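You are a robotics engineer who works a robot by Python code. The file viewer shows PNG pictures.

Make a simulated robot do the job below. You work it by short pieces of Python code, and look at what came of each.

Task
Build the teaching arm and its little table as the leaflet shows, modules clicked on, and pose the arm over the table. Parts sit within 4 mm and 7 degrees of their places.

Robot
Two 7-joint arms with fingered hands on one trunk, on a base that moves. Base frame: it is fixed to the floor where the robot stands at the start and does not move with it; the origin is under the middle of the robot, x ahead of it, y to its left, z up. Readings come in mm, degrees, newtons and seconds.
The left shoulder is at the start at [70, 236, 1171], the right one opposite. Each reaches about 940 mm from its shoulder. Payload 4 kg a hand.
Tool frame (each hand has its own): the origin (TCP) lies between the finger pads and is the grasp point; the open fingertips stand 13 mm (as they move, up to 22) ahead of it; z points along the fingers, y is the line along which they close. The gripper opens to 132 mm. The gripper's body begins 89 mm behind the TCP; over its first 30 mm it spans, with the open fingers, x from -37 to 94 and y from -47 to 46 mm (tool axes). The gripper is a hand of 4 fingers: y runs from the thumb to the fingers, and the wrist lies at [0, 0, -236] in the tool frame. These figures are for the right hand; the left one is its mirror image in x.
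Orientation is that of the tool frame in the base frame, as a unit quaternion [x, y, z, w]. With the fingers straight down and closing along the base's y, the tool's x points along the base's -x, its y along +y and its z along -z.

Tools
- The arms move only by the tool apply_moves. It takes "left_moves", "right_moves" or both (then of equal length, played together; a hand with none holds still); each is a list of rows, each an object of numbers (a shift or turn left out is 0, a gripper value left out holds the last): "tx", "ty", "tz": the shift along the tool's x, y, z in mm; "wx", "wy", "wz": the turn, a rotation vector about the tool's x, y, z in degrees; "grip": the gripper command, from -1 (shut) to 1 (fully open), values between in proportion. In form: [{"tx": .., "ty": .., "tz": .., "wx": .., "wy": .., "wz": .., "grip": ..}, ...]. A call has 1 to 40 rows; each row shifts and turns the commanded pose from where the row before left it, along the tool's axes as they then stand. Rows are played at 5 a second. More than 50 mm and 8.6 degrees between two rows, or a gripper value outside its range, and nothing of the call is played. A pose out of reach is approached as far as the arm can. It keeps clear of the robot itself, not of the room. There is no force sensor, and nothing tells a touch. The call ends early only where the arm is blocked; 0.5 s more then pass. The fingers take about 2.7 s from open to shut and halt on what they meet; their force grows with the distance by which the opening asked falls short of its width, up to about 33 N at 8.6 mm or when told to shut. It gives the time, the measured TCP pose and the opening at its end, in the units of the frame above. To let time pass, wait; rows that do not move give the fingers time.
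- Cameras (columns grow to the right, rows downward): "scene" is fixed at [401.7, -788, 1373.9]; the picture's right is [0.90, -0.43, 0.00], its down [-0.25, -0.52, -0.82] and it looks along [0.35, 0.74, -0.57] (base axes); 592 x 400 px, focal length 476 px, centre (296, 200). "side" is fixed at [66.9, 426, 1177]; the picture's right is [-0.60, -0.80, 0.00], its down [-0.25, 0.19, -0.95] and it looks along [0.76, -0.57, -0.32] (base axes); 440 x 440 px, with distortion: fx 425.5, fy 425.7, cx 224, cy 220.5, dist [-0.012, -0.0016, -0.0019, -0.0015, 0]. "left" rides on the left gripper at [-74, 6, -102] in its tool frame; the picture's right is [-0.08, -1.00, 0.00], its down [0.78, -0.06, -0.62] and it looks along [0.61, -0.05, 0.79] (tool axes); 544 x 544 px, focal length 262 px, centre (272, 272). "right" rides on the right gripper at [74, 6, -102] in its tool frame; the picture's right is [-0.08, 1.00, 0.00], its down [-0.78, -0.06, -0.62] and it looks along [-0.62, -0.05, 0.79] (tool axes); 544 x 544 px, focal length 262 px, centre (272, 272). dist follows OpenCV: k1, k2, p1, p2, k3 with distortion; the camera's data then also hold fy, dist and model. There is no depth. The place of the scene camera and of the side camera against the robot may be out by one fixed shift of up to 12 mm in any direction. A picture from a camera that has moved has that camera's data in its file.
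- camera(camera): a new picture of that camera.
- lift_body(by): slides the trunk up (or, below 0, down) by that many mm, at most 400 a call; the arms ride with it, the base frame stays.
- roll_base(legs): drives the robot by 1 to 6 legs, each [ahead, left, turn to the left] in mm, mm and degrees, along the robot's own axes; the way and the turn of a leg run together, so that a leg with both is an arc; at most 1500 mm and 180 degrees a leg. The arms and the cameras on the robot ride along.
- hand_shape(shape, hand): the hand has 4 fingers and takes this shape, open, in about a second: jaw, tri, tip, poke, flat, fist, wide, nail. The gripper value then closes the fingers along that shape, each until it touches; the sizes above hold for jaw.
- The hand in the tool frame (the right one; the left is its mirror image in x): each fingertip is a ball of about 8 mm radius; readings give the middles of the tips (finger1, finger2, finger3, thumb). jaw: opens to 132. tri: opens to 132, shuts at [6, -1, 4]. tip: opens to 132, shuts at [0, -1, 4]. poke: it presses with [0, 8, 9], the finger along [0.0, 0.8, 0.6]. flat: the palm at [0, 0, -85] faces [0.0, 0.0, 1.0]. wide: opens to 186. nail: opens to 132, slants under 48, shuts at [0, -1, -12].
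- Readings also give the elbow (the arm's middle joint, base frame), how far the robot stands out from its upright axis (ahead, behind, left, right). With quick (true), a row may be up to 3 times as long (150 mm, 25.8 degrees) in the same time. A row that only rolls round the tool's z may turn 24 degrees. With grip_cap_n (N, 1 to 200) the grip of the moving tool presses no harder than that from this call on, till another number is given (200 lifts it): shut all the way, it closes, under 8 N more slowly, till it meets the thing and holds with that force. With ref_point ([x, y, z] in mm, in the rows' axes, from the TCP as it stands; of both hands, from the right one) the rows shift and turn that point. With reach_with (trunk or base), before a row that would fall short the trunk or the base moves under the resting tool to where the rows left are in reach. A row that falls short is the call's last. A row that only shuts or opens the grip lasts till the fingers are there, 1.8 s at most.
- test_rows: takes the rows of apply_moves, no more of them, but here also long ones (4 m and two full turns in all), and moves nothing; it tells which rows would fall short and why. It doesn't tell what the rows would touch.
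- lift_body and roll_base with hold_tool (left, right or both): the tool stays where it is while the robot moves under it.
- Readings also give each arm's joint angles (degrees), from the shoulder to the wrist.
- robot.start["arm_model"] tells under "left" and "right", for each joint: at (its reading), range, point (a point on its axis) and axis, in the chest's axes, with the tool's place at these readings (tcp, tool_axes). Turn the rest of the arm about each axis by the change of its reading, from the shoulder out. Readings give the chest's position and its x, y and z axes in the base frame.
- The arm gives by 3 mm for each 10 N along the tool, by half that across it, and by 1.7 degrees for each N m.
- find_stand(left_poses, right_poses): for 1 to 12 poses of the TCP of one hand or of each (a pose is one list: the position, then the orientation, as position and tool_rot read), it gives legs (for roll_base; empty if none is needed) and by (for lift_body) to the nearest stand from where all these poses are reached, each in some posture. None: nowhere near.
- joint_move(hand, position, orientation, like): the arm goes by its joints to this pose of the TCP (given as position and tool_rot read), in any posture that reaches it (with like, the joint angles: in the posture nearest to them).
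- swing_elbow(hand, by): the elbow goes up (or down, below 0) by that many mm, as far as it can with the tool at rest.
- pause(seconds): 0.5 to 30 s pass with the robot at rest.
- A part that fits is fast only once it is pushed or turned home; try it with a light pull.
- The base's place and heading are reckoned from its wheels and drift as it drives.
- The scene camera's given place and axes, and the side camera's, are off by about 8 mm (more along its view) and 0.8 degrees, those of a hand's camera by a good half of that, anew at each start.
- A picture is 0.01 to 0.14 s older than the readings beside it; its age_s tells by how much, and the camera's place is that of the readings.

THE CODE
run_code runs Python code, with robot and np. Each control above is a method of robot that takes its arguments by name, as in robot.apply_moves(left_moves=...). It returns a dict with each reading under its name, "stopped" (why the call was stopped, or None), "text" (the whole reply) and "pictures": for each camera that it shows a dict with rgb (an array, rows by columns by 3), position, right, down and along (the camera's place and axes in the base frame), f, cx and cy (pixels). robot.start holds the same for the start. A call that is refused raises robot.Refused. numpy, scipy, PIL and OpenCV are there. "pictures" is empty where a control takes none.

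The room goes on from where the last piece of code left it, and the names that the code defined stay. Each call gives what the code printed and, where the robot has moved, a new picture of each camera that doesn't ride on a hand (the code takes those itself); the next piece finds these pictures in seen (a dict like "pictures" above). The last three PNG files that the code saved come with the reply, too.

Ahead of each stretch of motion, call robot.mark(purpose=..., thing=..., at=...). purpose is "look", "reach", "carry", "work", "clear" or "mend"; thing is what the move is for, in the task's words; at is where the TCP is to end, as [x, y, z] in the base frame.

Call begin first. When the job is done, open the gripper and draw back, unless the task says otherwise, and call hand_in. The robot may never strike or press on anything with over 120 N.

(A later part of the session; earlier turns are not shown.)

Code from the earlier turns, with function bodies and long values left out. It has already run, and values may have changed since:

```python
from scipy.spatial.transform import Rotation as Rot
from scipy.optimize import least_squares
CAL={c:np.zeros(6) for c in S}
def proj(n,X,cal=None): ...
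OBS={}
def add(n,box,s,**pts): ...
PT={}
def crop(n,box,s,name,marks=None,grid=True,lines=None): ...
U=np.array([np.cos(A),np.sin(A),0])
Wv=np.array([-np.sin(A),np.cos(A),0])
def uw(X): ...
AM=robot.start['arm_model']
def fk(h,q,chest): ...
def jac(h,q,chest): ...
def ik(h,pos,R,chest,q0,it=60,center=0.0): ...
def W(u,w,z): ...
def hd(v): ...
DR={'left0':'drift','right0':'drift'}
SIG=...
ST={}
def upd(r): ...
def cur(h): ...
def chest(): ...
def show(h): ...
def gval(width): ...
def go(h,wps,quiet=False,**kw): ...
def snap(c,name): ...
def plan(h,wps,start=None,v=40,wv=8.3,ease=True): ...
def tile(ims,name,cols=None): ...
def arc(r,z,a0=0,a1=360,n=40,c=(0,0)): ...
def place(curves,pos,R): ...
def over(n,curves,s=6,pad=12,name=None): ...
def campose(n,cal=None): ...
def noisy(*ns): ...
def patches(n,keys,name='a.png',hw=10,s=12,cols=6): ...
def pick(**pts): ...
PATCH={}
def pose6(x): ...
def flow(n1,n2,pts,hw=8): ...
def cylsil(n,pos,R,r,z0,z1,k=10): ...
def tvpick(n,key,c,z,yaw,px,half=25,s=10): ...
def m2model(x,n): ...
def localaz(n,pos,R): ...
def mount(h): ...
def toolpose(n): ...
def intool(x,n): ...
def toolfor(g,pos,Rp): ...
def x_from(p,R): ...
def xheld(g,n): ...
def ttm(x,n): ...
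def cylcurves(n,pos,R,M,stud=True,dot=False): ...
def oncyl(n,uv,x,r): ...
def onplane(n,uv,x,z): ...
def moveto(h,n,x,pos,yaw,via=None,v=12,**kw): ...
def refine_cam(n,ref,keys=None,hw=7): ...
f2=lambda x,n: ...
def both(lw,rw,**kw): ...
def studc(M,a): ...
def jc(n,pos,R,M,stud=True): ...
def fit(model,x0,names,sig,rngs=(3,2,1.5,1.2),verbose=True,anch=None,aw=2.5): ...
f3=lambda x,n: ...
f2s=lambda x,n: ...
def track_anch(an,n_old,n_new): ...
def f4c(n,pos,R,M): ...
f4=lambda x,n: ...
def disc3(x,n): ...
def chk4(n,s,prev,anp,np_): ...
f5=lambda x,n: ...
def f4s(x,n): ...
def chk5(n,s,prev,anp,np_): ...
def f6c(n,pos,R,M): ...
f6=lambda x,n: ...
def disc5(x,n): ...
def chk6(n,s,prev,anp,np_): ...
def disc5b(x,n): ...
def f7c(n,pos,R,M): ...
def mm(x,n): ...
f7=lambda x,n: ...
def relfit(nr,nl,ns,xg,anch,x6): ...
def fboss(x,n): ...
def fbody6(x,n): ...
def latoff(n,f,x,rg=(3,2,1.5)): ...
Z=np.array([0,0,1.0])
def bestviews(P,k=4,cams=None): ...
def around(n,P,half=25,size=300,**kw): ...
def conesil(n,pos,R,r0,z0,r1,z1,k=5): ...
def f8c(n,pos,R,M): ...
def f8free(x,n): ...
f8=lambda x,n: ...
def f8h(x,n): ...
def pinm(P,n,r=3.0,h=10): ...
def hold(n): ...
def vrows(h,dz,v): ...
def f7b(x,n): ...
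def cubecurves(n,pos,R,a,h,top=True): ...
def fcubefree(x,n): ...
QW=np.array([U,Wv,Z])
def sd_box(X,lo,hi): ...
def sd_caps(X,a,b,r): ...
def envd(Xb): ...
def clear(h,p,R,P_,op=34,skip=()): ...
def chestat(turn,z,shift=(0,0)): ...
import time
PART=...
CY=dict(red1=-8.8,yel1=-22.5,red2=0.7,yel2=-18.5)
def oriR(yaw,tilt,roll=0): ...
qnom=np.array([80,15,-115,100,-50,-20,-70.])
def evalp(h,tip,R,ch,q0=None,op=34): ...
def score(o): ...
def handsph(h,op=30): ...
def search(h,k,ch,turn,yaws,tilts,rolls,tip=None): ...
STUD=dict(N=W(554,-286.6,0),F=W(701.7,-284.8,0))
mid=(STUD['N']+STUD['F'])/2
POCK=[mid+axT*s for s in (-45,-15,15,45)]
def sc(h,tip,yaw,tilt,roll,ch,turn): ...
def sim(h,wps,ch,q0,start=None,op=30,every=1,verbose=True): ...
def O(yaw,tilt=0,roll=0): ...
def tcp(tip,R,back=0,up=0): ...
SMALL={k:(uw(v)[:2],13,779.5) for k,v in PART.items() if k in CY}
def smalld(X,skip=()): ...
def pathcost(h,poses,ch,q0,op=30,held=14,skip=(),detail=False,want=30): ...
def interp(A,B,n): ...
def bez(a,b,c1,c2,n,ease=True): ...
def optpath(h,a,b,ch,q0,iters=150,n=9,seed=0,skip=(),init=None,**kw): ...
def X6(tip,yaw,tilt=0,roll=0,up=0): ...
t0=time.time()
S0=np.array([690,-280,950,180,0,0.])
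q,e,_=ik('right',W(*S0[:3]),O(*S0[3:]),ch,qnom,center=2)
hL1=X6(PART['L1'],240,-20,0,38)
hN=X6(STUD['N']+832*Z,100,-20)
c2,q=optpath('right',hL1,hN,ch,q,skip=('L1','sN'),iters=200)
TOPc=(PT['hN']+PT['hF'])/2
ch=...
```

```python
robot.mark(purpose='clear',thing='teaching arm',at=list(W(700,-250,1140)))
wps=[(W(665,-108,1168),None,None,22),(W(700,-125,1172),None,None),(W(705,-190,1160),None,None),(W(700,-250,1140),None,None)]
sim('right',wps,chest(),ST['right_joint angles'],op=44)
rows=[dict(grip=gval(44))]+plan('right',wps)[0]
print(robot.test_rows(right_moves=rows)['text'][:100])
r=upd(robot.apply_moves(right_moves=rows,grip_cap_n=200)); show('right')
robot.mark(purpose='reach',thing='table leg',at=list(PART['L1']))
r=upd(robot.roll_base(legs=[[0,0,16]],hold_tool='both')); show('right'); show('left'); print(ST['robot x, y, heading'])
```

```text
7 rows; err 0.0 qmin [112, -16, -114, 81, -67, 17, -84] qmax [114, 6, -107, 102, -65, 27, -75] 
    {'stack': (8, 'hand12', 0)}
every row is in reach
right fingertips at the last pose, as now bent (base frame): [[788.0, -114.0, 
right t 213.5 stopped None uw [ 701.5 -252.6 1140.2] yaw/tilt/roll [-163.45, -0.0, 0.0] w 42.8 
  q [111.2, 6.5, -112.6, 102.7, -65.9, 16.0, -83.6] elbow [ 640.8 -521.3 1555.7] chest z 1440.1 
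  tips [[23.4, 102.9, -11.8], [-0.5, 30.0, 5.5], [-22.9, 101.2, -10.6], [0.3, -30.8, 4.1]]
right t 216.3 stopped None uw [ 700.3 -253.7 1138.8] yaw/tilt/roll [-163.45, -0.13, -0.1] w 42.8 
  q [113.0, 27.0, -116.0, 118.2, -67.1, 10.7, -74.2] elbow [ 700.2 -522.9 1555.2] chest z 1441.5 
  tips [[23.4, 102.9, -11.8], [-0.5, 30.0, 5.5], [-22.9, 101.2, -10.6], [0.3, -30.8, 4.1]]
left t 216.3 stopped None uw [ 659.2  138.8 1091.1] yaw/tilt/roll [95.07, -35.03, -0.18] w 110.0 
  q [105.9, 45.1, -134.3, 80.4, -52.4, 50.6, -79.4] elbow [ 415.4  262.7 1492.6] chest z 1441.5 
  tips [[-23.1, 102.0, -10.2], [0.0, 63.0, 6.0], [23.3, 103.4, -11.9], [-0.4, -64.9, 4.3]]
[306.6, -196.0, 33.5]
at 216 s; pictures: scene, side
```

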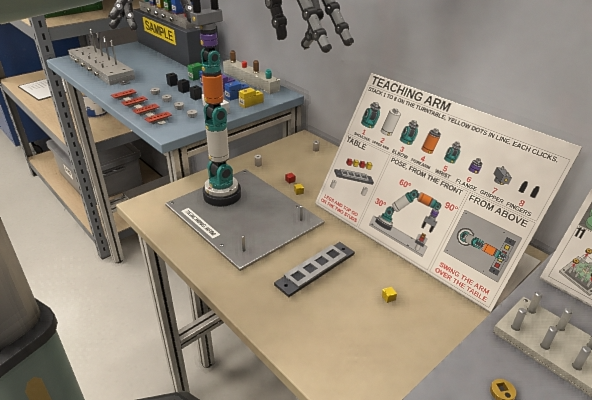

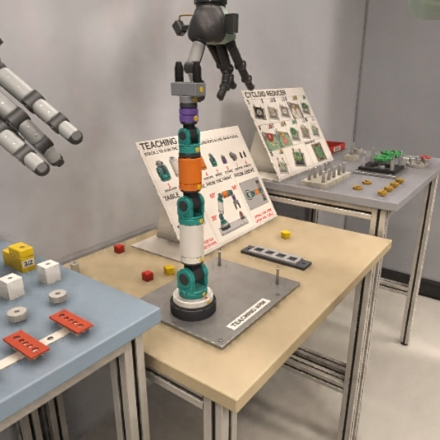

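```python
r=upd(robot.lift_body(by=-190,hold_tool='left')); show('right'); show('left')
snap('right','right66'); snap('left','left73'); snap('side','side86'); snap('scene','scene38')
keys=['cNR','cFR','cNL','cFL','sNt','sFt','scNR','scFR','scNL','scFL','hN','hF','L1t','L2t','red1t','yel1t','red2t','yel2t']
tile([crop(n,(0,0,544,544),1.7,None,marks=[PT[k] for k in keys]) for n in ['right66','left73']],'a.png')
print(DR, SIG['drift'], CAL['drift'])
```

```text
right t 219.8 stopped None uw [ 700.5 -253.7  949.4] yaw/tilt/roll [-163.45, -0.13, -0.1] w 42.8 
  q [112.9, 27.0, -116.0, 118.1, -67.2, 10.8, -74.4] elbow [ 702.7 -524.2 1369.1] chest z 1251.8 
  tips [[23.4, 102.9, -11.8], [-0.5, 30.0, 5.5], [-22.9, 101.2, -10.6], [0.3, -30.8, 4.1]]
left t 219.8 stopped None uw [ 659.3  138.3 1091.9] yaw/tilt/roll [94.99, -35.01, -0.21] w 110.0 
  q [129.0, 42.8, -137.7, 82.5, -70.0, 64.3, -82.9] elbow [ 385.9  243.3 1405.4] chest z 1251.8 
  tips [[-23.1, 102.0, -10.2], [0.0, 63.0, 6.0], [23.3, 103.4, -11.9], [-0.4, -64.9, 4.3]]
{'left0': 'drift', 'right0': 'drift'} [10, 10, 1, 0.1, 0.1, 1] [-4.7  7.4  0.1 -0.   0.   0.8]
at 220 s; pictures: scene, side, a.png
```

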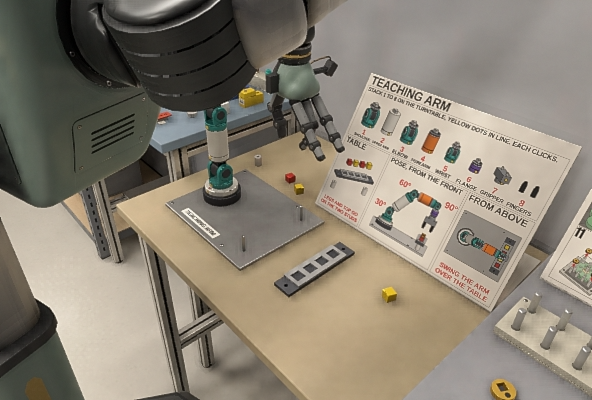

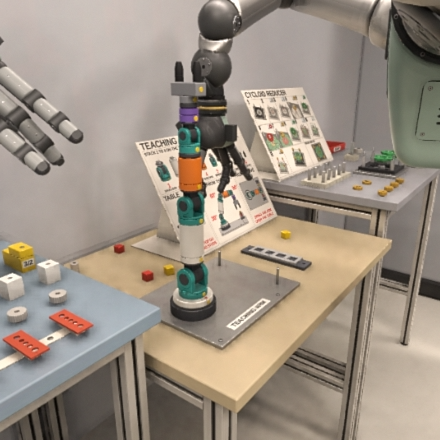

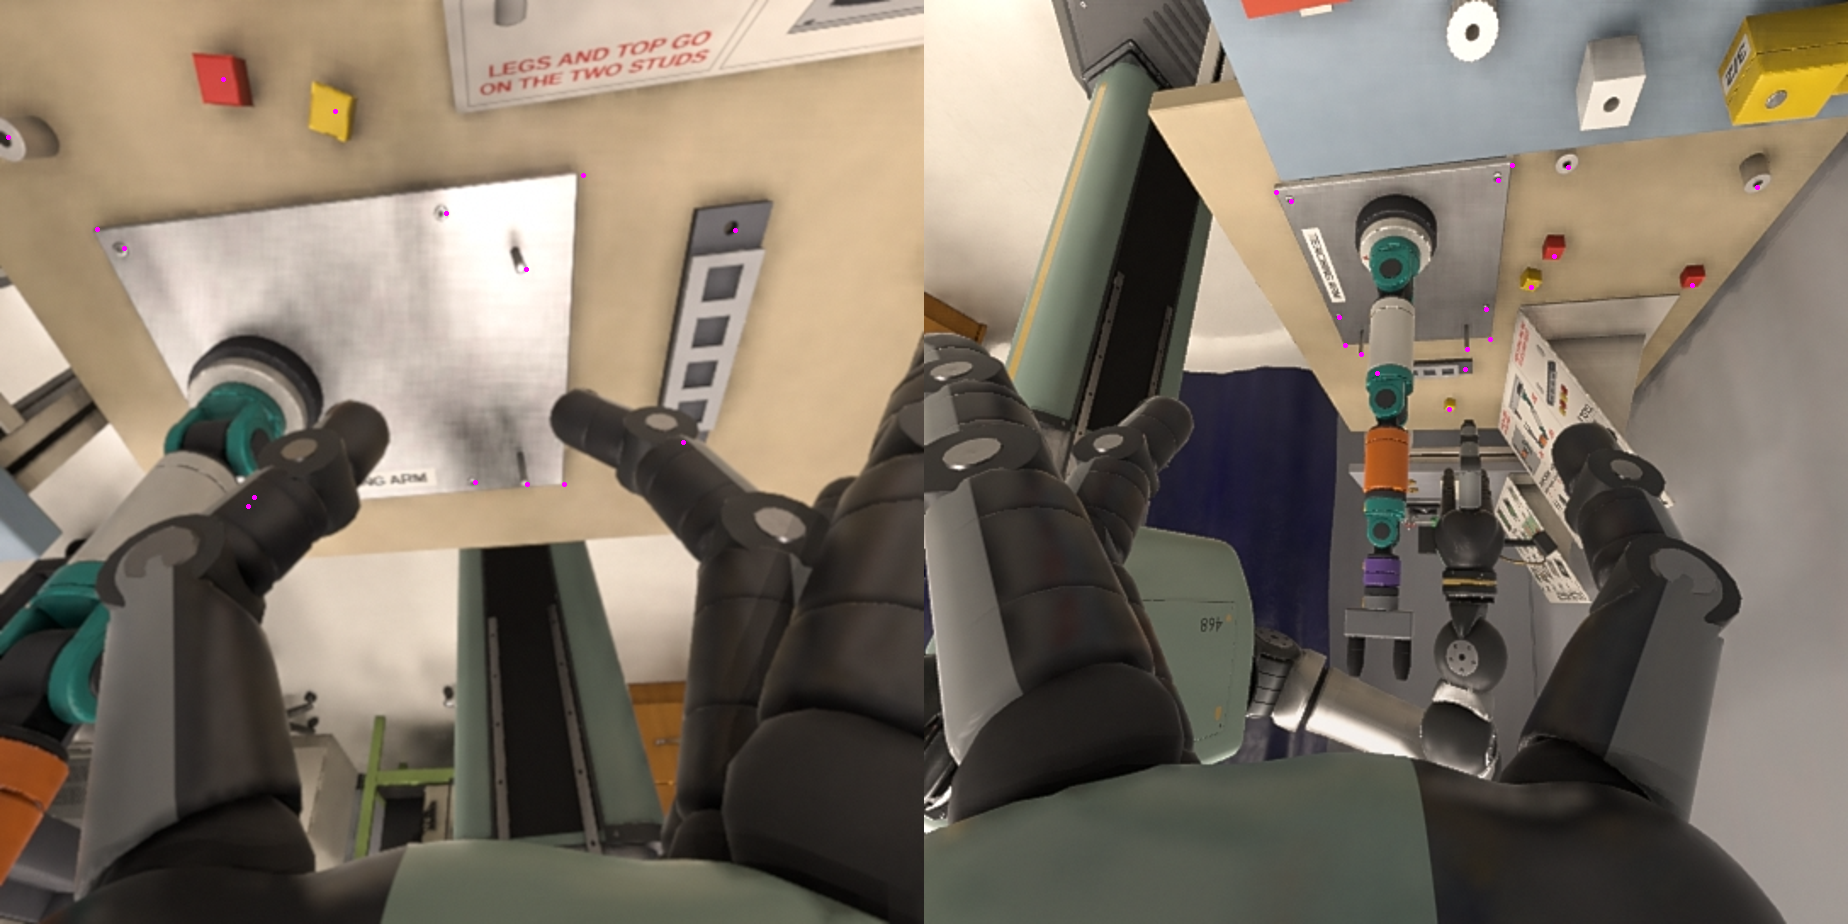

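```python
patches('right66',['cNR','cFR','cFL','sNt','sNb','sFt','sFb','scNR','scFR','scFL','hF','L1t'],'a.png',hw=10,s=14,cols=6); PR=dict(PATCH)
patches('left73',['cNL','cFL','cFR','sNt','sFt','scNL','scFL','scFR','L1t','L2t','hF','footc'],'b.png',hw=10,s=14,cols=6); PL=dict(PATCH)
```

```text
at 220 s; pictures: a.png, b.png
```

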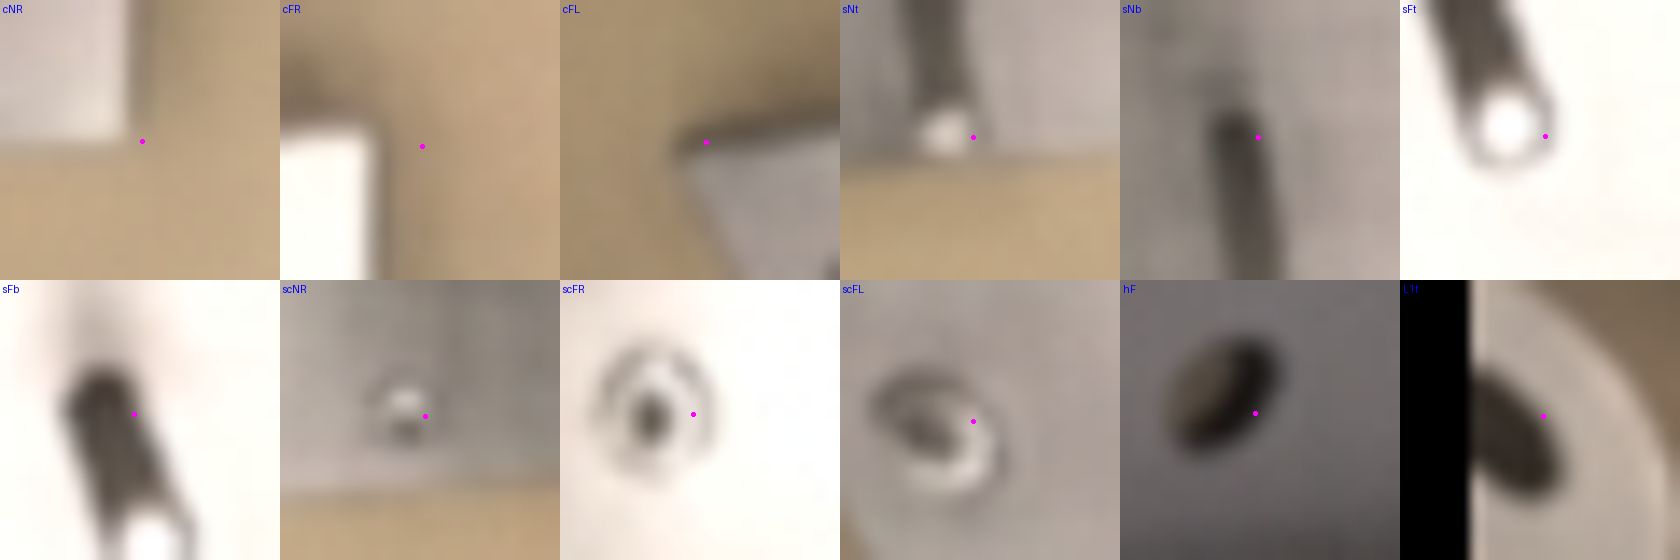

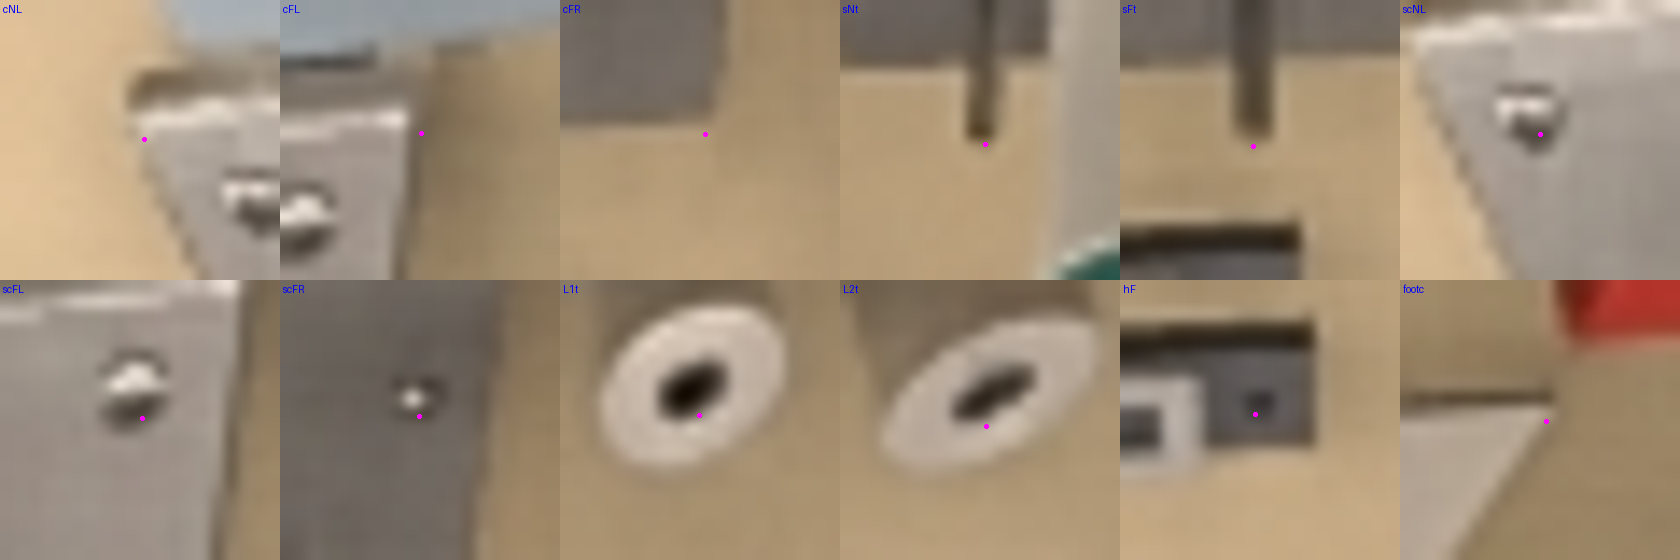

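```python
PATCH.clear(); PATCH.update(PR)
pick(cNR=(127,145),cFR=(372,130),cFL=(678,158),sNt=(947,132),sNb=(1234,133),sFt=(1508,126),sFb=(99,405),scNR=(407,415),scFR=(653,417),scFL=(932,435),hF=(1222,397),L1t=(1510,435))
PATCH.clear(); PATCH.update(PL)
pick(cNL=(132,122),cFL=(408,115),cFR=(712,123),sNt=(981,137),sFt=(1253,133),scNL=(1531,122),scFL=(134,396),scFR=(417,400),L1t=(692,389),L2t=(993,393),hF=(1260,403))
DR['right66']='drift2'; DR['left73']='drift2'; CAL['drift2']=np.zeros(6); SIG['drift2']=[10,10,1,.2,.2,1]; noisy('right66','left73')
def solve_drift(name,imgs):
    def f(x):
        cal=dict(CAL); cal[name]=x[:6]; r=[x[:6]/np.array(SIG[name])]
        for i,n in enumerate(imgs):
            cal['@'+n]=x[6+6*i:12+6*i]; r.append(cal['@'+n]/np.array(SIG['@'+n]))
        for n in imgs:
            ks=[k for k in OBS if n in OBS[k] and k in PT]
            r.append(((proj(n,np.array([PT[k] for k in ks]),cal)-np.array([OBS[k][n] for k in ks]))/0.5).ravel())
        return np.concatenate(r)
    s=least_squares(f,np.zeros(6+6*len(imgs)),loss='soft_l1',f_scale=2); CAL[name]=s.x[:6]
    for i,n in enumerate(imgs): CAL['@'+n]=s.x[6+6*i:12+6*i]
    print(np.round(s.x,2).tolist())
    for n in imgs: print(n,{k:round(float(np.linalg.norm(proj(n,PT[k])-OBS[k][n])),1) for k in OBS if n in OBS[k] and k in PT})
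solve_drift('drift2',['right66','left73'])
DRIFT=['drift2']
if '_cur0' not in globals(): _cur0=cur; _chest0=chest; _snap0=snap
def tomap(p,R):
    d=CAL[DRIFT[0]]; Q=Rot.from_rotvec(np.radians(d[3:])).as_matrix(); c0=np.array([600,-100,900.]); return Q@(p-c0)+c0+d[:3],Q@R
def cur(h): return tomap(*_cur0(h))
def chest(): return tomap(*_chest0())
def snap(c,name):
    o=_snap0(c,name)
    if c in('left','right'): DR[name]=DRIFT[0]
    return o
show('right'); print(uw(toolpose('right66')[0]))
ch=chest(); q=np.array(ST['right_joint angles']); p,R=cur('right'); print(np.round(fk('right',q,ch)[0]-p,1))
S0=np.r_[uw(p),180,0,0]; hL1=X6(PART['L1'],240,-20,0,36)
c1,q1=optpath('right',S0,hL1,ch,q,skip=('L1',),iters=120)
```

```text
[-0.13, -1.61, 0.16, 0.01, -0.06, -0.31, 0.17, 0.03, 0.15, 0.02, 0.02, 0.01, 0.1, 0.08, -0.2, -0.02, 0.05, -0.0]
right66 {'cNR': 0.6, 'cFR': 0.6, 'cFL': 0.2, 'sNt': 0.4, 'sNb': 0.3, 'sFt': 0.4, 'sFb': 0.3, 'scNR': 0.1, 'scFR': 0.4, 'scFL': 0.7, 'hF': 0.2, 'L1t': 0.3}
left73 {'cFR': 0.4, 'cFL': 0.5, 'cNL': 0.4, 'sNt': 0.2, 'sFt': 0.2, 'scFR': 0.3, 'scFL': 0.0, 'hF': 0.2, 'scNL': 0.2, 'L2t': 0.2, 'L1t': 0.1}
right t 219.8 stopped None uw [ 700.  -256.   949.7] yaw/tilt/roll [-163.76, -0.19, -0.09] w 42.8 
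  q [112.9, 27.0, -116.0, 118.1, -67.2, 10.8, -74.4] elbow [ 702.7 -524.2 1369.1] chest z 1251.8 
  tips [[23.4, 102.9, -11.8], [-0.5, 30.0, 5.5], [-22.9, 101.2, -10.6], [0.3, -30.8, 4.1]]
[ 700.5 -256.1  950.7]
[-1.7 -2.1  1.6]
ctrl [[726, -184, 905, 197, -7, 0], [751, -110, 861, 232, -15, 0]] f 587 {'stack': (34, 'wrist', 11), 'leaf': (33, 'hand16', 8)} qend [88, 6, -115, 80, -48, -8, -149]
at 220 s; pictures: none, as the robot has not moved
```

```python
def nullscan(h,p,R,ch,q,op=30,steps=10,st=6):
    q,e,P_=ik(h,p,R,ch,q); out=[]
    for sgn in (-1,1):
        qq=q.copy(); prev=None; L=[]
        for k in range(steps):
            pp,Rc,P_,J=jac(h,qq,ch); nul=np.linalg.svd(J)[2][-1]
            nul*= sgn*np.sign(nul[4]) if prev is None else np.sign(nul@prev); prev=nul
            if k or sgn>0:
                c=clear(h,p,R,P_,op); L.append((np.round(qq).astype(int).tolist(),np.round(uw(P_[3])).astype(int).tolist(),{k_:v for k_,v in c.items() if v[0]<50 and k_!='table'}))
            q2,e,_=ik(h,p,R,ch,qq+st*nul)
            if e>1 or np.linalg.norm(q2-qq)<1: break
            qq=q2
        out+=L[::-1] if sgn<0 else L
    for o in out[::2]: print('  ',*o)
g=X6(PART['L1'],240,-20); nullscan('right',W(*g[:3]),O(*g[3:]),ch,q1,st=8)
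ps=bez(S0,hL1,*c1,20); print('mid'); nullscan('right',*ps[11],ch,q1,st=8)
def pathrows(h,a,b,c,v=42,wv=8.0,grip=None,start=None,ease=True,tail=()):
    ps=[(W(*a[:3]),O(*a[3:]))]+bez(np.array(a,float),np.array(b,float),c[0],c[1],200)
    ds=[max(np.linalg.norm(B[0]-A[0])/v,np.degrees(Rot.from_matrix(A[1].T@B[1]).magnitude())/wv) for A,B in zip(ps[:-1],ps[1:])]
    S=np.r_[0,np.cumsum(ds)]; n=int(np.ceil(S[-1]+(1.3 if ease else 0.4)))
    wts=np.ones(n); wts[0]=0.7
    if ease and n>3: wts[-2:]=[0.7,0.35]
    idx=np.clip(np.searchsorted(S,np.cumsum(wts)/wts.sum()*S[-1]-1e-9),1,200)
    return plan(h,[(ps[i][0],ps[i][1],grip,49.5) for i in idx]+list(tail),start=start,wv=8.55,ease=False)[0]
rows=pathrows('right',S0,hL1,c1,grip=gval(36)); print(len(rows),robot.test_rows(right_moves=rows)['text'][:300])
```

```text
[66, 9, -86, 73, -61, -27, -171] [686, -413, 1115] {'tt': (45, 'hand2'), 'blue': (43, 'hand4')}
   [73, 8, -97, 74, -57, -20, -164] [696, -407, 1145] {'tt': (45, 'hand2'), 'blue': (43, 'hand4')}
   [79, 7, -107, 75, -51, -14, -158] [702, -397, 1176] {'tt': (45, 'hand2'), 'blue': (43, 'hand4')}
   [85, 4, -117, 77, -45, -9, -151] [704, -383, 1206] {'tt': (45, 'hand2'), 'blue': (43, 'hand4')}
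   [90, 1, -126, 78, -38, -4, -144] [701, -365, 1235] {'stack': (45, 'wrist'), 'tt': (45, 'hand2'), 'blue': (43, 'hand4')}
   [95, -3, -136, 79, -31, -1, -136] [693, -344, 1261] {'stack': (41, 'wrist'), 'tt': (45, 'hand2'), 'blue': (43, 'hand4')}
   [99, -8, -144, 80, -22, 2, -129] [680, -321, 1283] {'stack': (37, 'wrist'), 'tt': (45, 'hand2'), 'blue': (43, 'hand4')}
mid
   [77, 16, -86, 94, -83, -23, -129] [712, -451, 1177] {'stack': (35, 'wrist'), 'leaf': (39, 'hand20')}
   [83, 16, -94, 95, -77, -18, -127] [717, -449, 1207] {'stack': (35, 'wrist'), 'leaf': (39, 'hand20')}
   [90, 15, -104, 97, -70, -12, -123] [719, -442, 1245] {'stack': (35, 'wrist'), 'leaf': (39, 'hand20')}
   [97, 12, -113, 98, -61, -7, -119] [716, -430, 1282] {'stack': (34, 'wrist'), 'leaf': (39, 'hand20')}
   [104, 9, -122, 99, -53, -3, -115] [708, -413, 1318] {'stack': (32, 'wrist'), 'leaf': (39, 'hand20')}
   [110, 5, -131, 100, -44, 1, -110] [695, -392, 1351] {'stack': (30, 'wrist'), 'leaf': (39, 'hand20')}
   [115, -1, -139, 101, -34, 4, -105] [676, -367, 1379] {'stack': (29, 'wrist'), 'leaf': (39, 'hand20')}
   [119, -6, -146, 102, -26, 6, -100] [657, -343, 1399] {'stack': (29, 'wrist'), 'leaf': (39, 'hand20')}
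10 every row is in reach
right fingertips at the last pose, as now bent (base frame): [[858.0, 182.0, 835.0], [783.0, 183.0, 811.0], [847.0, 141.0, 818.0], [724.0, 196.0, 812.0]]
at 220 s; pictures: scene, side
```

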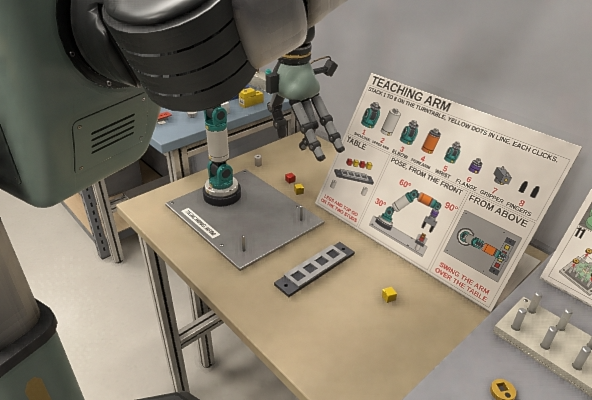

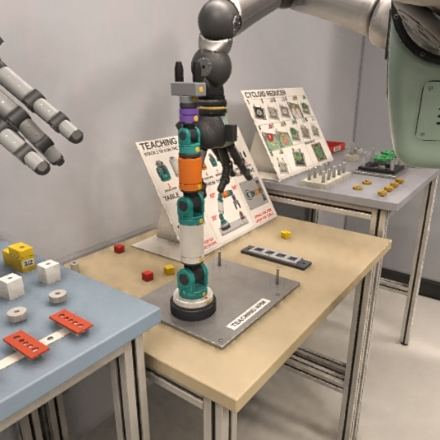

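```python
r=upd(robot.apply_moves(right_moves=rows)); show('right')
snap('right','right67'); snap('left','left74'); snap('side','side87')
def flegc(n,pos,R,M,held=False):
    a=localaz(n,pos,R); o=R.T@(campose(n)[0]-pos); steep=np.hypot(o[0],o[1])
    C=[arc(M['rh'],M['H'],0,360,24)]
    if held:
        p,Rt=toolpose(n); ax=hd(R.T@np.cross(Rt[:,1],R[:,2]))
        C+=[arc(M['r'],M['H'],ax-50,ax+50,14),arc(M['r'],M['H'],ax+130,ax+230,14)]
    else: C+=[arc(M['r'],M['H'],0,360,40)]
    if steep>18: C+=[arc(M['r'],0,a-45,a+45,12)]
    return place(C,pos,R)
def flegfree(x,n): return flegc(n,np.array(x[:3]),np.eye(3),dict(r=x[3],rh=x[4],H=x[5]))
xl=fit(flegfree,[*PT['L1t'][:2],762.3,8.5,3.5,22],['right67','left18','left26','left1','left29'],[2,2,1,1,1,1]); print(uw(xl[:3]))
tile([crop('right67',(0,0,544,544),1.5,None),over('right67',flegfree(xl,'right67'),10)],'a.png')
```

```text
right t 222.3 stopped None uw [777.  -39.3 816. ] yaw/tilt/roll [-103.01, -19.94, 0.05] w 36.4 
  q [96.7, 1.0, -127.7, 83.1, -38.0, -2.4, -139.0] elbow [ 701.2 -365.5 1275.2] chest z 1252.0 
  tips [[23.3, 100.0, -10.3], [0.0, 26.9, 4.9], [-23.0, 97.9, -8.3], [-0.1, -27.2, 3.1]]
fit [756.17, 185.61, 759.32, 8.78, 3.24, 23.94] sd [0.05, 0.04, 0.24, 0.04, 0.05, 0.25] rms 0.48 anch []
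[777.6 -39.5 759.3]
at 222 s; pictures: scene, side, a.png
```

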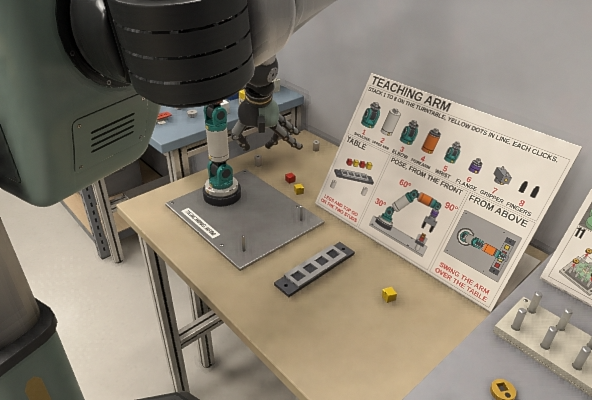

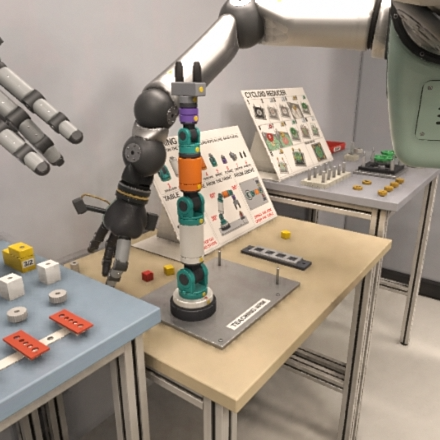

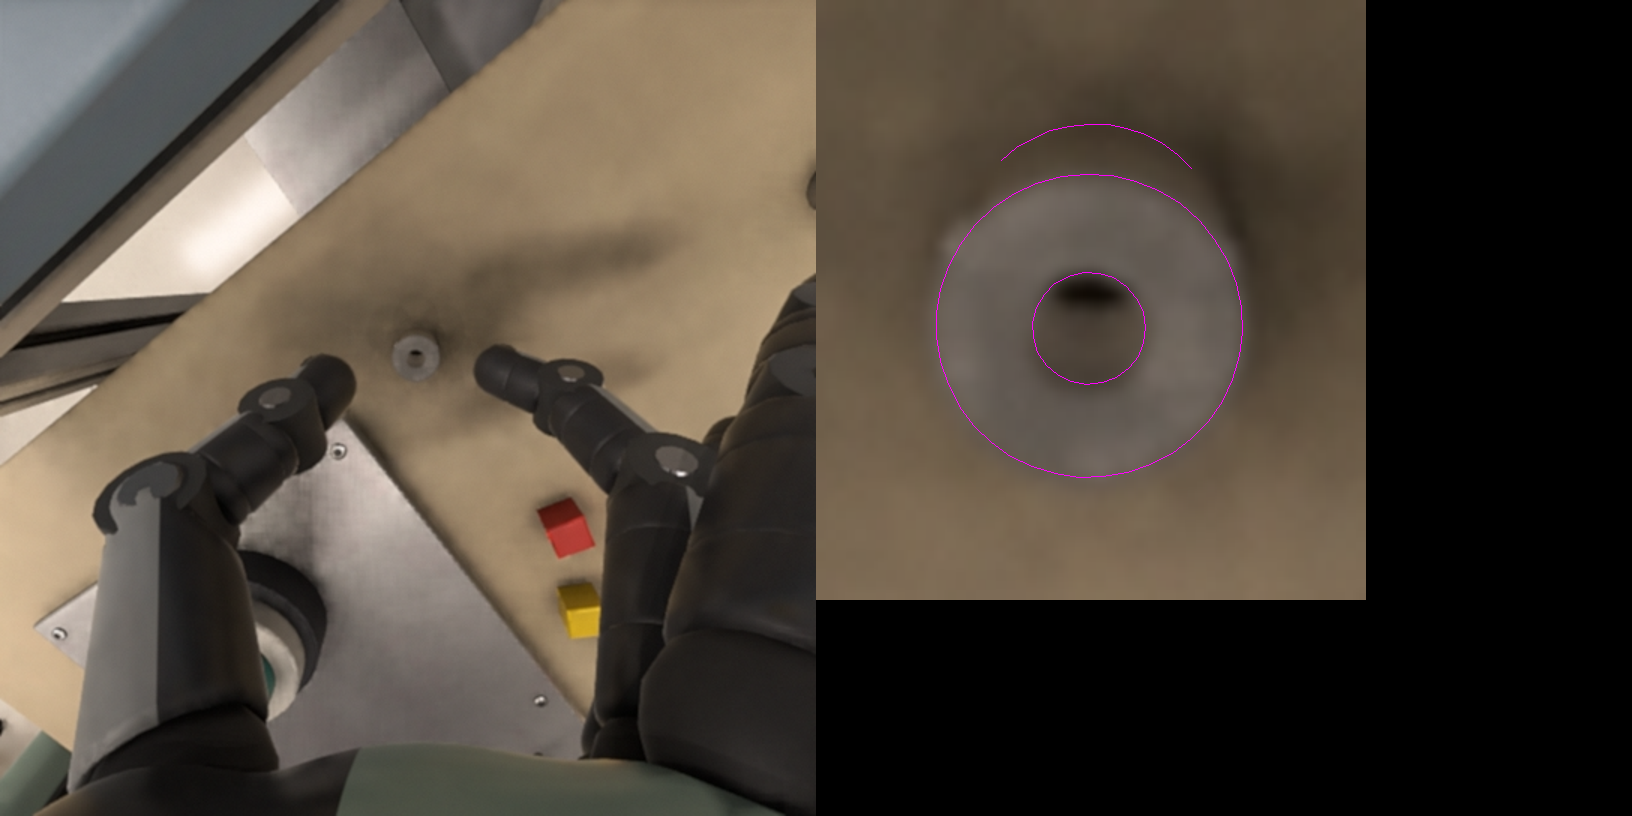

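```python
ML=dict(r=8.78,rh=3.3,H=21.8); fleg=lambda x,n: flegc(n,*pose6(x),ML); flegh=lambda x,n: flegc(n,*pose6(x),ML,True)
ftop=lambda x,n: flegc(n,*pose6(x),ML)[:2]
xl=fit(ftop,[*xl[:2],761.7,0,0,0],['right67'],[2,2,.3,.01,.01,.01]); print(uw(xl[:3]))
p,R=toolpose('right67'); tipw=xl[:3]+13.5*Z
pt=tipw-R@np.array([0,-0.6,4.3])
r=go('right',[(pt,R,gval(29),10)],start=(p,R))
snap('right','right68')
xl2=fit(ftop,xl,['right68'],[2,2,1,.01,.01,.01]); p,R=toolpose('right68'); print(uw(xl2[:3]),R.T@(xl2[:3]+13.5*Z-p))
tile([crop('right68',(170,150,380,360),4,None,lines=ftop(xl2,'right68'))],'a.png')
```

```text
fit [756.13, 185.46, 761.87, 0.0, -0.0, 0.0] sd [0.08, 0.1, 0.36, 0.01, 0.01, 0.01] rms 0.37 anch []
[777.5 -39.6 761.9]
right t 223.7 stopped None uw [777.5 -41.5 778.2] yaw/tilt/roll [-103.29, -20.05, 0.24] w 28.8 
  q [92.3, -0.4, -129.8, 78.9, -35.4, -3.5, -140.9] elbow [ 698.7 -356.8 1247. ] chest z 1252.0 
  tips [[22.6, 99.0, -9.6], [-0.2, 22.2, 5.0], [-22.7, 103.0, -11.7], [-0.7, -24.7, 3.8]]
fit [756.1, 185.76, 765.02, 0.0, 0.0, -0.0] sd [0.07, 0.13, 0.49, 0.01, 0.01, 0.01] rms 0.32 anch []
[777.6 -39.4 765. ] [ 1.3 -0.8  0.8]
at 224 s; pictures: scene, side, a.png
```

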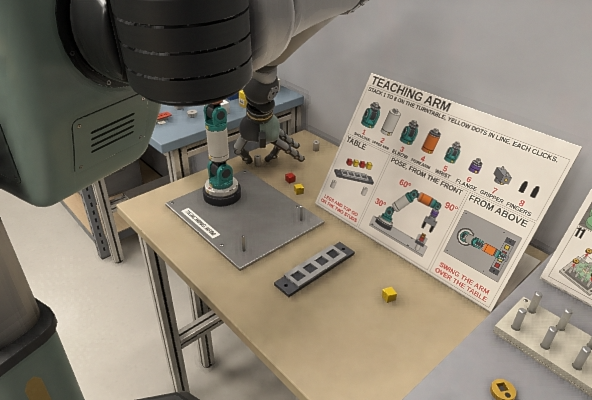

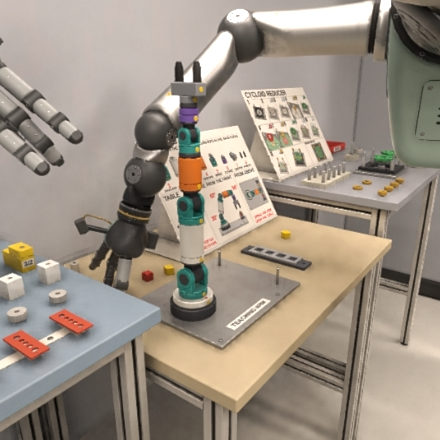

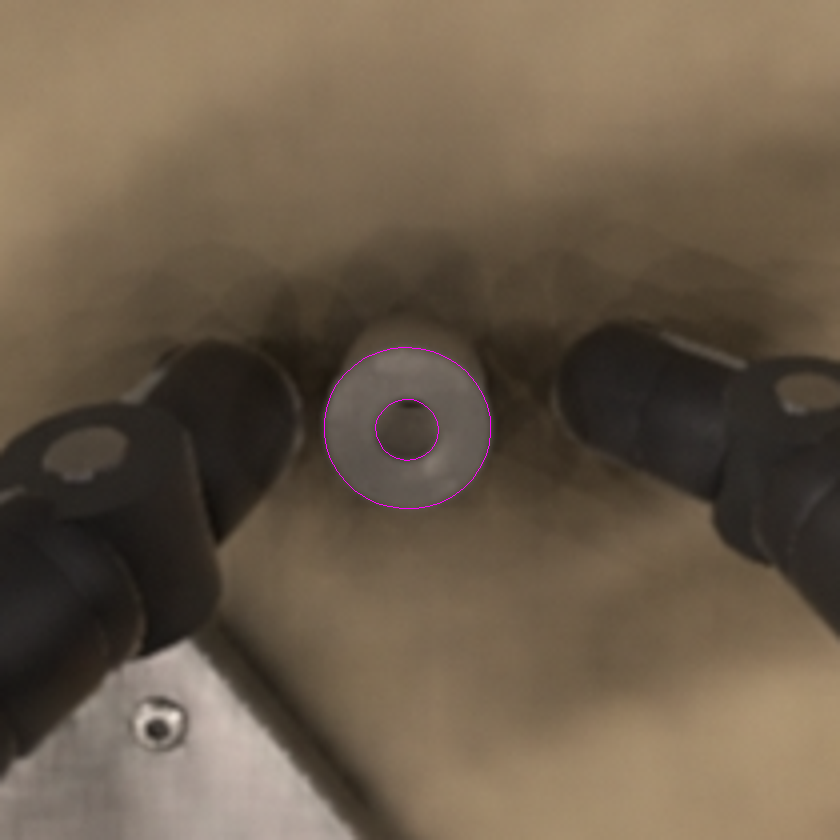

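```python
ft=lambda x,n: flegc(n,np.array([x[0],x[1],x[2]-22]),np.eye(3),dict(r=x[3],rh=x[4],H=22))[:2]
xx=fit(ft,[756.1,185.6,784.3,8.9,3.3],['right67','right68','left18','left26','left1','left29'],[2,2,2,1,1])
xx2=fit(ft,[*PT['L2t'][:2],784.3,8.9,3.3],['left10','left11','left4','left3','left19','left9','left26','left18'],[2,2,2,1,1])
ML.update(r=9.0,rh=3.35,H=22.4)
xl2=fit(ftop,np.r_[xl[:2],762,0,0,0],['right68'],[2,2,.2,.01,.01,.01]); p,R=toolpose('right68')
tipw=p+R@np.array([0,-0.6,4.3]); d=xl2[:3]-tipw; d[2]=0; print(uw(xl2[:3]),'tip z',tipw[2],'offset in tool',R.T@d)
ch=chest(); q=np.array(ST['right_joint angles'])
hL1=X6(PART['L1'],240,-20,0,30); hN=X6(STUD['N']+(804+13+12)*Z,210,-20)
c2,q2=optpath('right',hL1,hN,ch,q,skip=('L1','sN'),iters=200,init=[[750,-150,870,235,-15,0],[660,-285,860,215,-20,0]])
```

```text
fit [756.11, 185.4, 783.72, 8.84, 3.25] sd [0.04, 0.04, 0.11, 0.04, 0.04] rms 0.5 anch []
fit [923.83, 197.66, 783.72, 8.66, 3.4] sd [0.03, 0.03, 0.09, 0.02, 0.03] rms 0.48 anch []
fit [755.83, 185.15, 762.01, 0.0, 0.0, -0.0] sd [0.05, 0.07, 0.19, 0.01, 0.01, 0.01] rms 0.26 anch []
[777.2 -39.9 762. ] tip z 774.7807978381546 offset in tool [-0.6 -0.4 -0.2]
ctrl [[766, -100, 929, 222, -14, 0], [675, -319, 855, 188, -37, 0]] f 2660 {'stack': (30, 'hand10', 7), 'leaf': (31, 'hand16', 7), 'small': (37, '', 13), 'joint': (7, 'J4', 16), 'ikerr': (-10, '', 19)} qend [90, 10, -126, 142, -76, -44, -61]
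at 224 s; pictures: none, as the robot has not moved
```

```python
for y in (60,75,90,105,120,140,160,180,210):
    out=[]
    for z in (783,822):
        s,o=sc('right',STUD['N']+z*Z,y,-20,0,ch,16); out.append((round(s),None if o is None else (o[0].round().astype(int).tolist(),{k:v[0] for k,v in o[1].items() if v[0]<50 and k!='table'})))
    print(y,out)
for y in (90,120,210):
    g=X6(STUD['N']+822*Z,y,-20); p_,R_=W(*g[:3]),O(*g[3:])
    rows=plan('right',[(W(750,-130,900),O(225,-20),None),(W(660,-280,860),O(180 if y<200 else 210,-20),None),(p_,R_,None),(p_-40*Z,None,None)])[0]
    print(y,len(rows),robot.test_rows(right_moves=rows)['text'].split('\n')[0][:300])
```

```text
60 [(28, ([87, 10, -121, 112, -73, 3, 57], {'stack': 28})), (33, ([93, 11, -119, 117, -73, 8, 60], {'stack': 33}))]
75 [(26, ([88, 6, -122, 113, -74, 1, 47], {'stack': 26})), (30, ([94, 6, -120, 118, -74, 6, 50], {'stack': 32}))]
90 [(26, ([89, 2, -123, 115, -75, -2, 38], {'stack': 37})), (27, ([95, 2, -121, 120, -75, 3, 41], {'stack': 43}))]
105 [(22, ([89, -1, -125, 117, -77, -6, 29], {})), (25, ([96, -1, -123, 122, -76, -1, 32], {}))]
120 [(20, ([90, -4, -126, 120, -77, -11, 20], {})), (21, ([98, -5, -125, 125, -74, -5, 23], {}))]
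140 [(14, ([91, -7, -130, 125, -76, -18, 9], {})), (13, ([98, -8, -127, 130, -75, -13, 11], {}))]
160 [(11, ([91, -8, -132, 129, -76, -28, -5], {})), (9, ([99, -9, -129, 135, -75, -22, -2], {}))]
180 [(17, ([88, -4, -132, 133, -78, -38, -23], {})), (13, ([98, -8, -131, 139, -74, -32, -18], {}))]
210 [(21, ([83, 14, -129, 137, -73, -53, -69], {})), (-99, None)]
90 22 every row is in reach
120 19 every row is in reach
210 13 every row is in reach
at 224 s; pictures: scene, side
```

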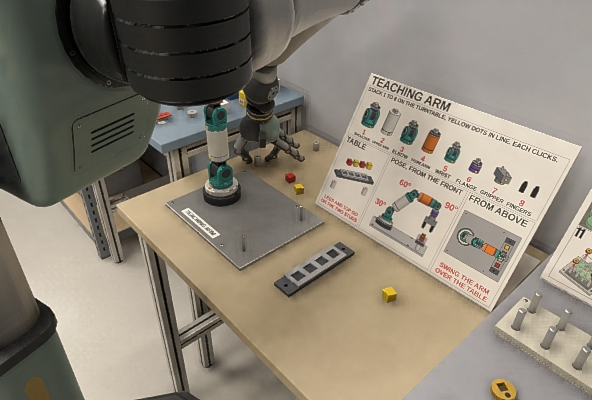

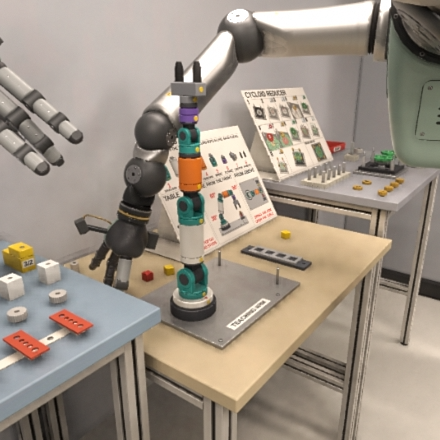

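```python
hN=X6(STUD['N']+(804+13+10)*Z,100,-20)
c2,q2=optpath('right',hL1,hN,ch,q,skip=('L1','sN'),iters=260,init=[[770,-150,900,235,-18,0],[640,-320,860,150,-15,0]])
cost,worst,Qs=pathcost('right',bez(hL1,hN,*c2,20),ch,q,skip=('L1',),detail=True); print(worst); print(Qs[::3].round())
```

```text
ctrl [[765, -243, 998, 242, -21, 0], [529, -273, 877, 146, -1, 0]] f 1058 {'stack': (32, 'hand10', 5), 'leaf': (29, 'hand20', 3), 'joint': (30, 'J5', 10)} qend [98, -1, -123, 122, -73, 2, 36]
{'stack': (32, 'hand10', 5), 'tt': (58, 'hand11', 1), 'leaf': (29, 'hand20', 3), 'wall': (124, 'hand16', 0), 'blue': (74, 'hand11', 0), 'grey': (343, 'hand16', 13), 'table': (49, 'hand8', 19), 'small': (7, '', 19), 'joint': (30, 'J5', 10), 'ikerr': (40, '', 0)}
[[  98.    7. -125.   90.  -41.   -5. -140.]
 [ 100.   20. -115.  108.  -54.  -12. -129.]
 [ 102.   23. -111.  120.  -67.  -15. -101.]
 [ 104.   18. -113.  129.  -73.  -13.  -63.]
 [ 105.   11. -116.  133.  -74.  -10.  -25.]
 [ 103.    4. -120.  132.  -73.   -7.    8.]
 [  99.   -0. -123.  126.  -73.   -2.   31.]]
at 224 s; pictures: none, as the robot has not moved
```

```python
robot.mark(purpose='carry',thing='table leg',at=list(tcp(STUD['N']+782*Z,O(100,-20))))
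p,R=cur('right'); p1=p+R@np.array([-0.5,-0.3,0.0])
rows=[dict(tx=-0.5,ty=-0.3,grip=gval(24)),dict(grip=gval(6))]
rows+=plan('right',[(p1+8*Z,None,None,8),(W(*hL1[:3]),O(*hL1[3:]),None,22)],start=(p1,R),ease=False)[0]
rows+=pathrows('right',hL1,hN,c2,start=(W(*hL1[:3]),O(*hL1[3:])))+hold(1)
print(len(rows),robot.test_rows(right_moves=rows)['text'].split('\n')[0][:300])
r=upd(robot.apply_moves(right_moves=rows,grip_cap_n=12)); show('right')
snap('right','right69'); snap('left','left75'); snap('side','side88'); snap('scene','scene39')
gL=intool(xl2,'right68'); xg=xheld(gL,'right69'); print(uw(xg[:3]),xg[3:])
P=STUD['N']+805*Z
tile([crop('right69',(190,160,360,330),3.5,None,marks=[PT['sNt'],PT['sNb']],lines=flegh(xg,'right69')),around('side88',P,40,595),around('scene39',P,40,595)],'a.png')
```

```text
28 every row is in reach
right t 230.8 stopped None uw [ 554.8 -283.9  831.7] yaw/tilt/roll [116.75, -19.84, 0.37] w 13.0 
  q [99.0, -1.7, -123.9, 122.3, -72.0, 2.3, 35.9] elbow [ 693.6 -348.9 1288.4] chest z 1252.2 
  tips [[23.2, 79.3, 3.6], [-0.1, 14.4, 4.0], [-23.7, 89.9, -1.7], [0.3, -15.3, 4.2]]
[ 554.9 -287.6  814.7] [219.9  -0.2   0.2]
at 231 s; pictures: scene, side, a.png
```

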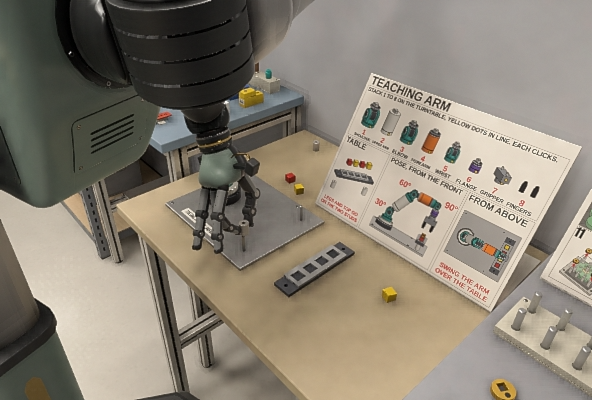

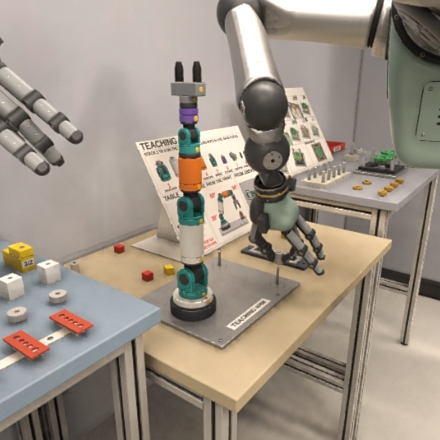

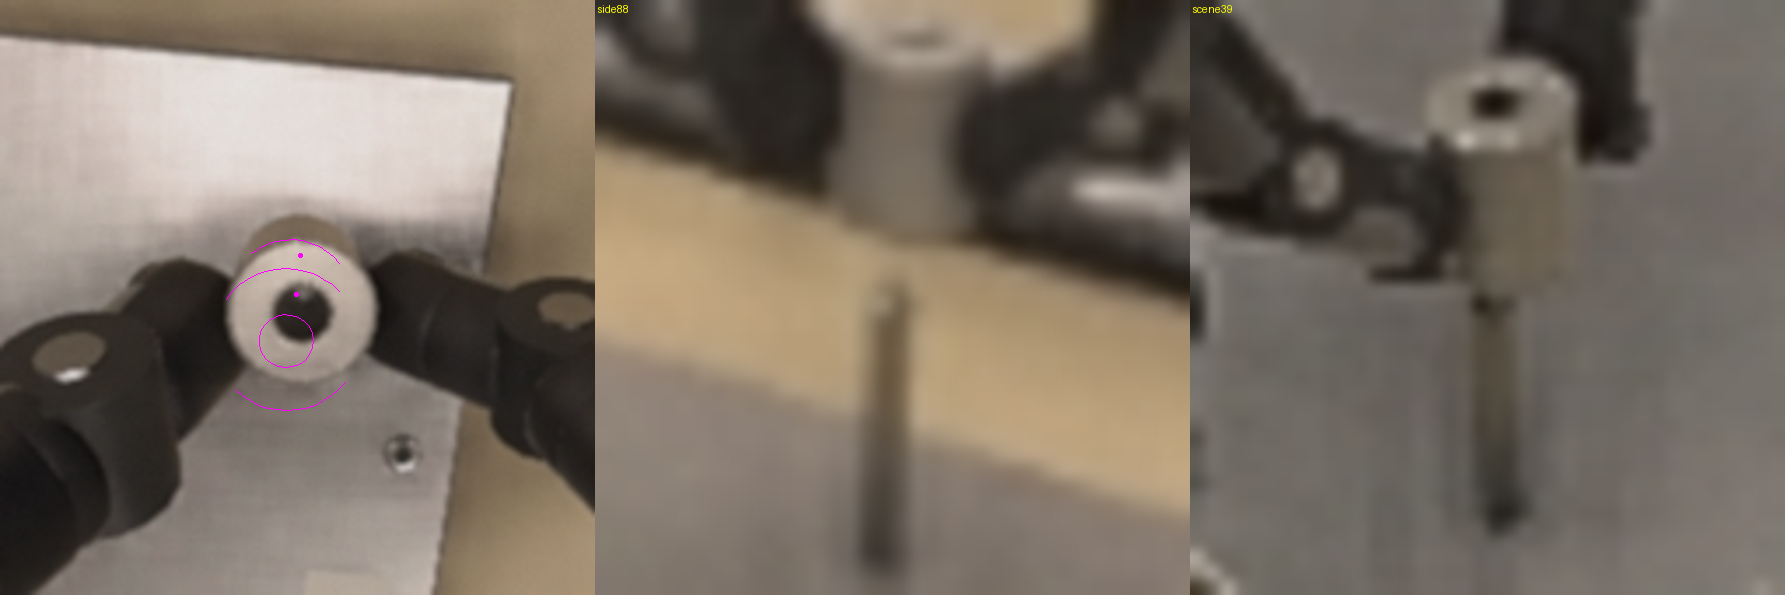

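```python
bx=(190,160,360,330); add('right69',bx,3.5,cNR=(513,80),scNR=(402.5,453.5))
def refcam(n,verbose=True):
    noisy(n); ks=[k for k in OBS if n in OBS[k] and k in PT]; Pp=np.array([PT[k] for k in ks]); Qq=np.array([OBS[k][n] for k in ks])
    def f(d):
        cal=dict(CAL); cal['@'+n]=d; return np.r_[((proj(n,Pp,cal)-Qq)/0.5).ravel(),d/np.array(SIG['@'+n])/1.5]
    s=least_squares(f,np.zeros(6),loss='soft_l1'); CAL['@'+n]=s.x
    if verbose: print('cam',np.round(s.x,2).tolist(),dict(zip(ks,np.round(np.linalg.norm(proj(n,Pp)-Qq,axis=1),1).tolist())))
refcam('right69')
p,R=toolpose('right69'); xg=xheld(gL,'right69'); x0=np.r_[xg[:3]+R@np.array([3.6,2.0,0]),0,0,0]
xa=fit(flegh,x0,['right69'],[3,3,1.5,.01,4,4],rngs=(4,3,2,1.5,1.2)); print(uw(xa[:3]),uw(STUD['N']),uw(np.r_[xa[4:6],0]))
def studc(P,n,r=2.6):
    P=np.array([P[0],P[1],769.0]); return place(cylsil(n,P,np.eye(3),r,2,33,6)+[arc(r,35,0,360,16)],P,np.eye(3))
def legside(x,n):
    pos,R=pose6(x); a=localaz(n,pos,R); return place(cylsil(n,pos,R,ML['r'],1,ML['H']-1,5)+[arc(ML['r'],0,a-80,a+80,12),arc(ML['r'],ML['H'],0,360,24),arc(ML['rh'],ML['H'],0,360,12)],pos,R)
tile([over('right69',flegh(xa,'right69')+studc(STUD['N'],'right69')[2:]+place([arc(ML['rh'],0)],*pose6(xa)),10,pad=8)]+[over(n,legside(xa,n)+studc(STUD['N'],n),14,pad=8) for n in ['side88','scene39']],'a.png')
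tile([over('right69',[np.array([xa[:3]+8*a for a in (U,-U,Wv,-Wv,3*Z)])*0+xa[:3]+22*Z],16,pad=20),around('left75',P,40,600,lines=legside(xa,'left75')+studc(STUD['N'],'left75'))],'b.png')
```

```text
cam [-0.68, 0.79, 0.52, -0.08, -0.08, -0.0] {'cNR': 0.4, 'scNR': 0.1}
fit [614.68, -118.06, 811.23, -0.0, -0.39, -1.89] sd [0.18, 0.14, 0.52, 0.01, 0.36, 0.49] rms 0.36 anch []
[ 554.8 -289.7  811.2] [ 554.  -286.6    0. ] [-0.9 -1.7  0. ]
at 231 s; pictures: a.png, b.png
```

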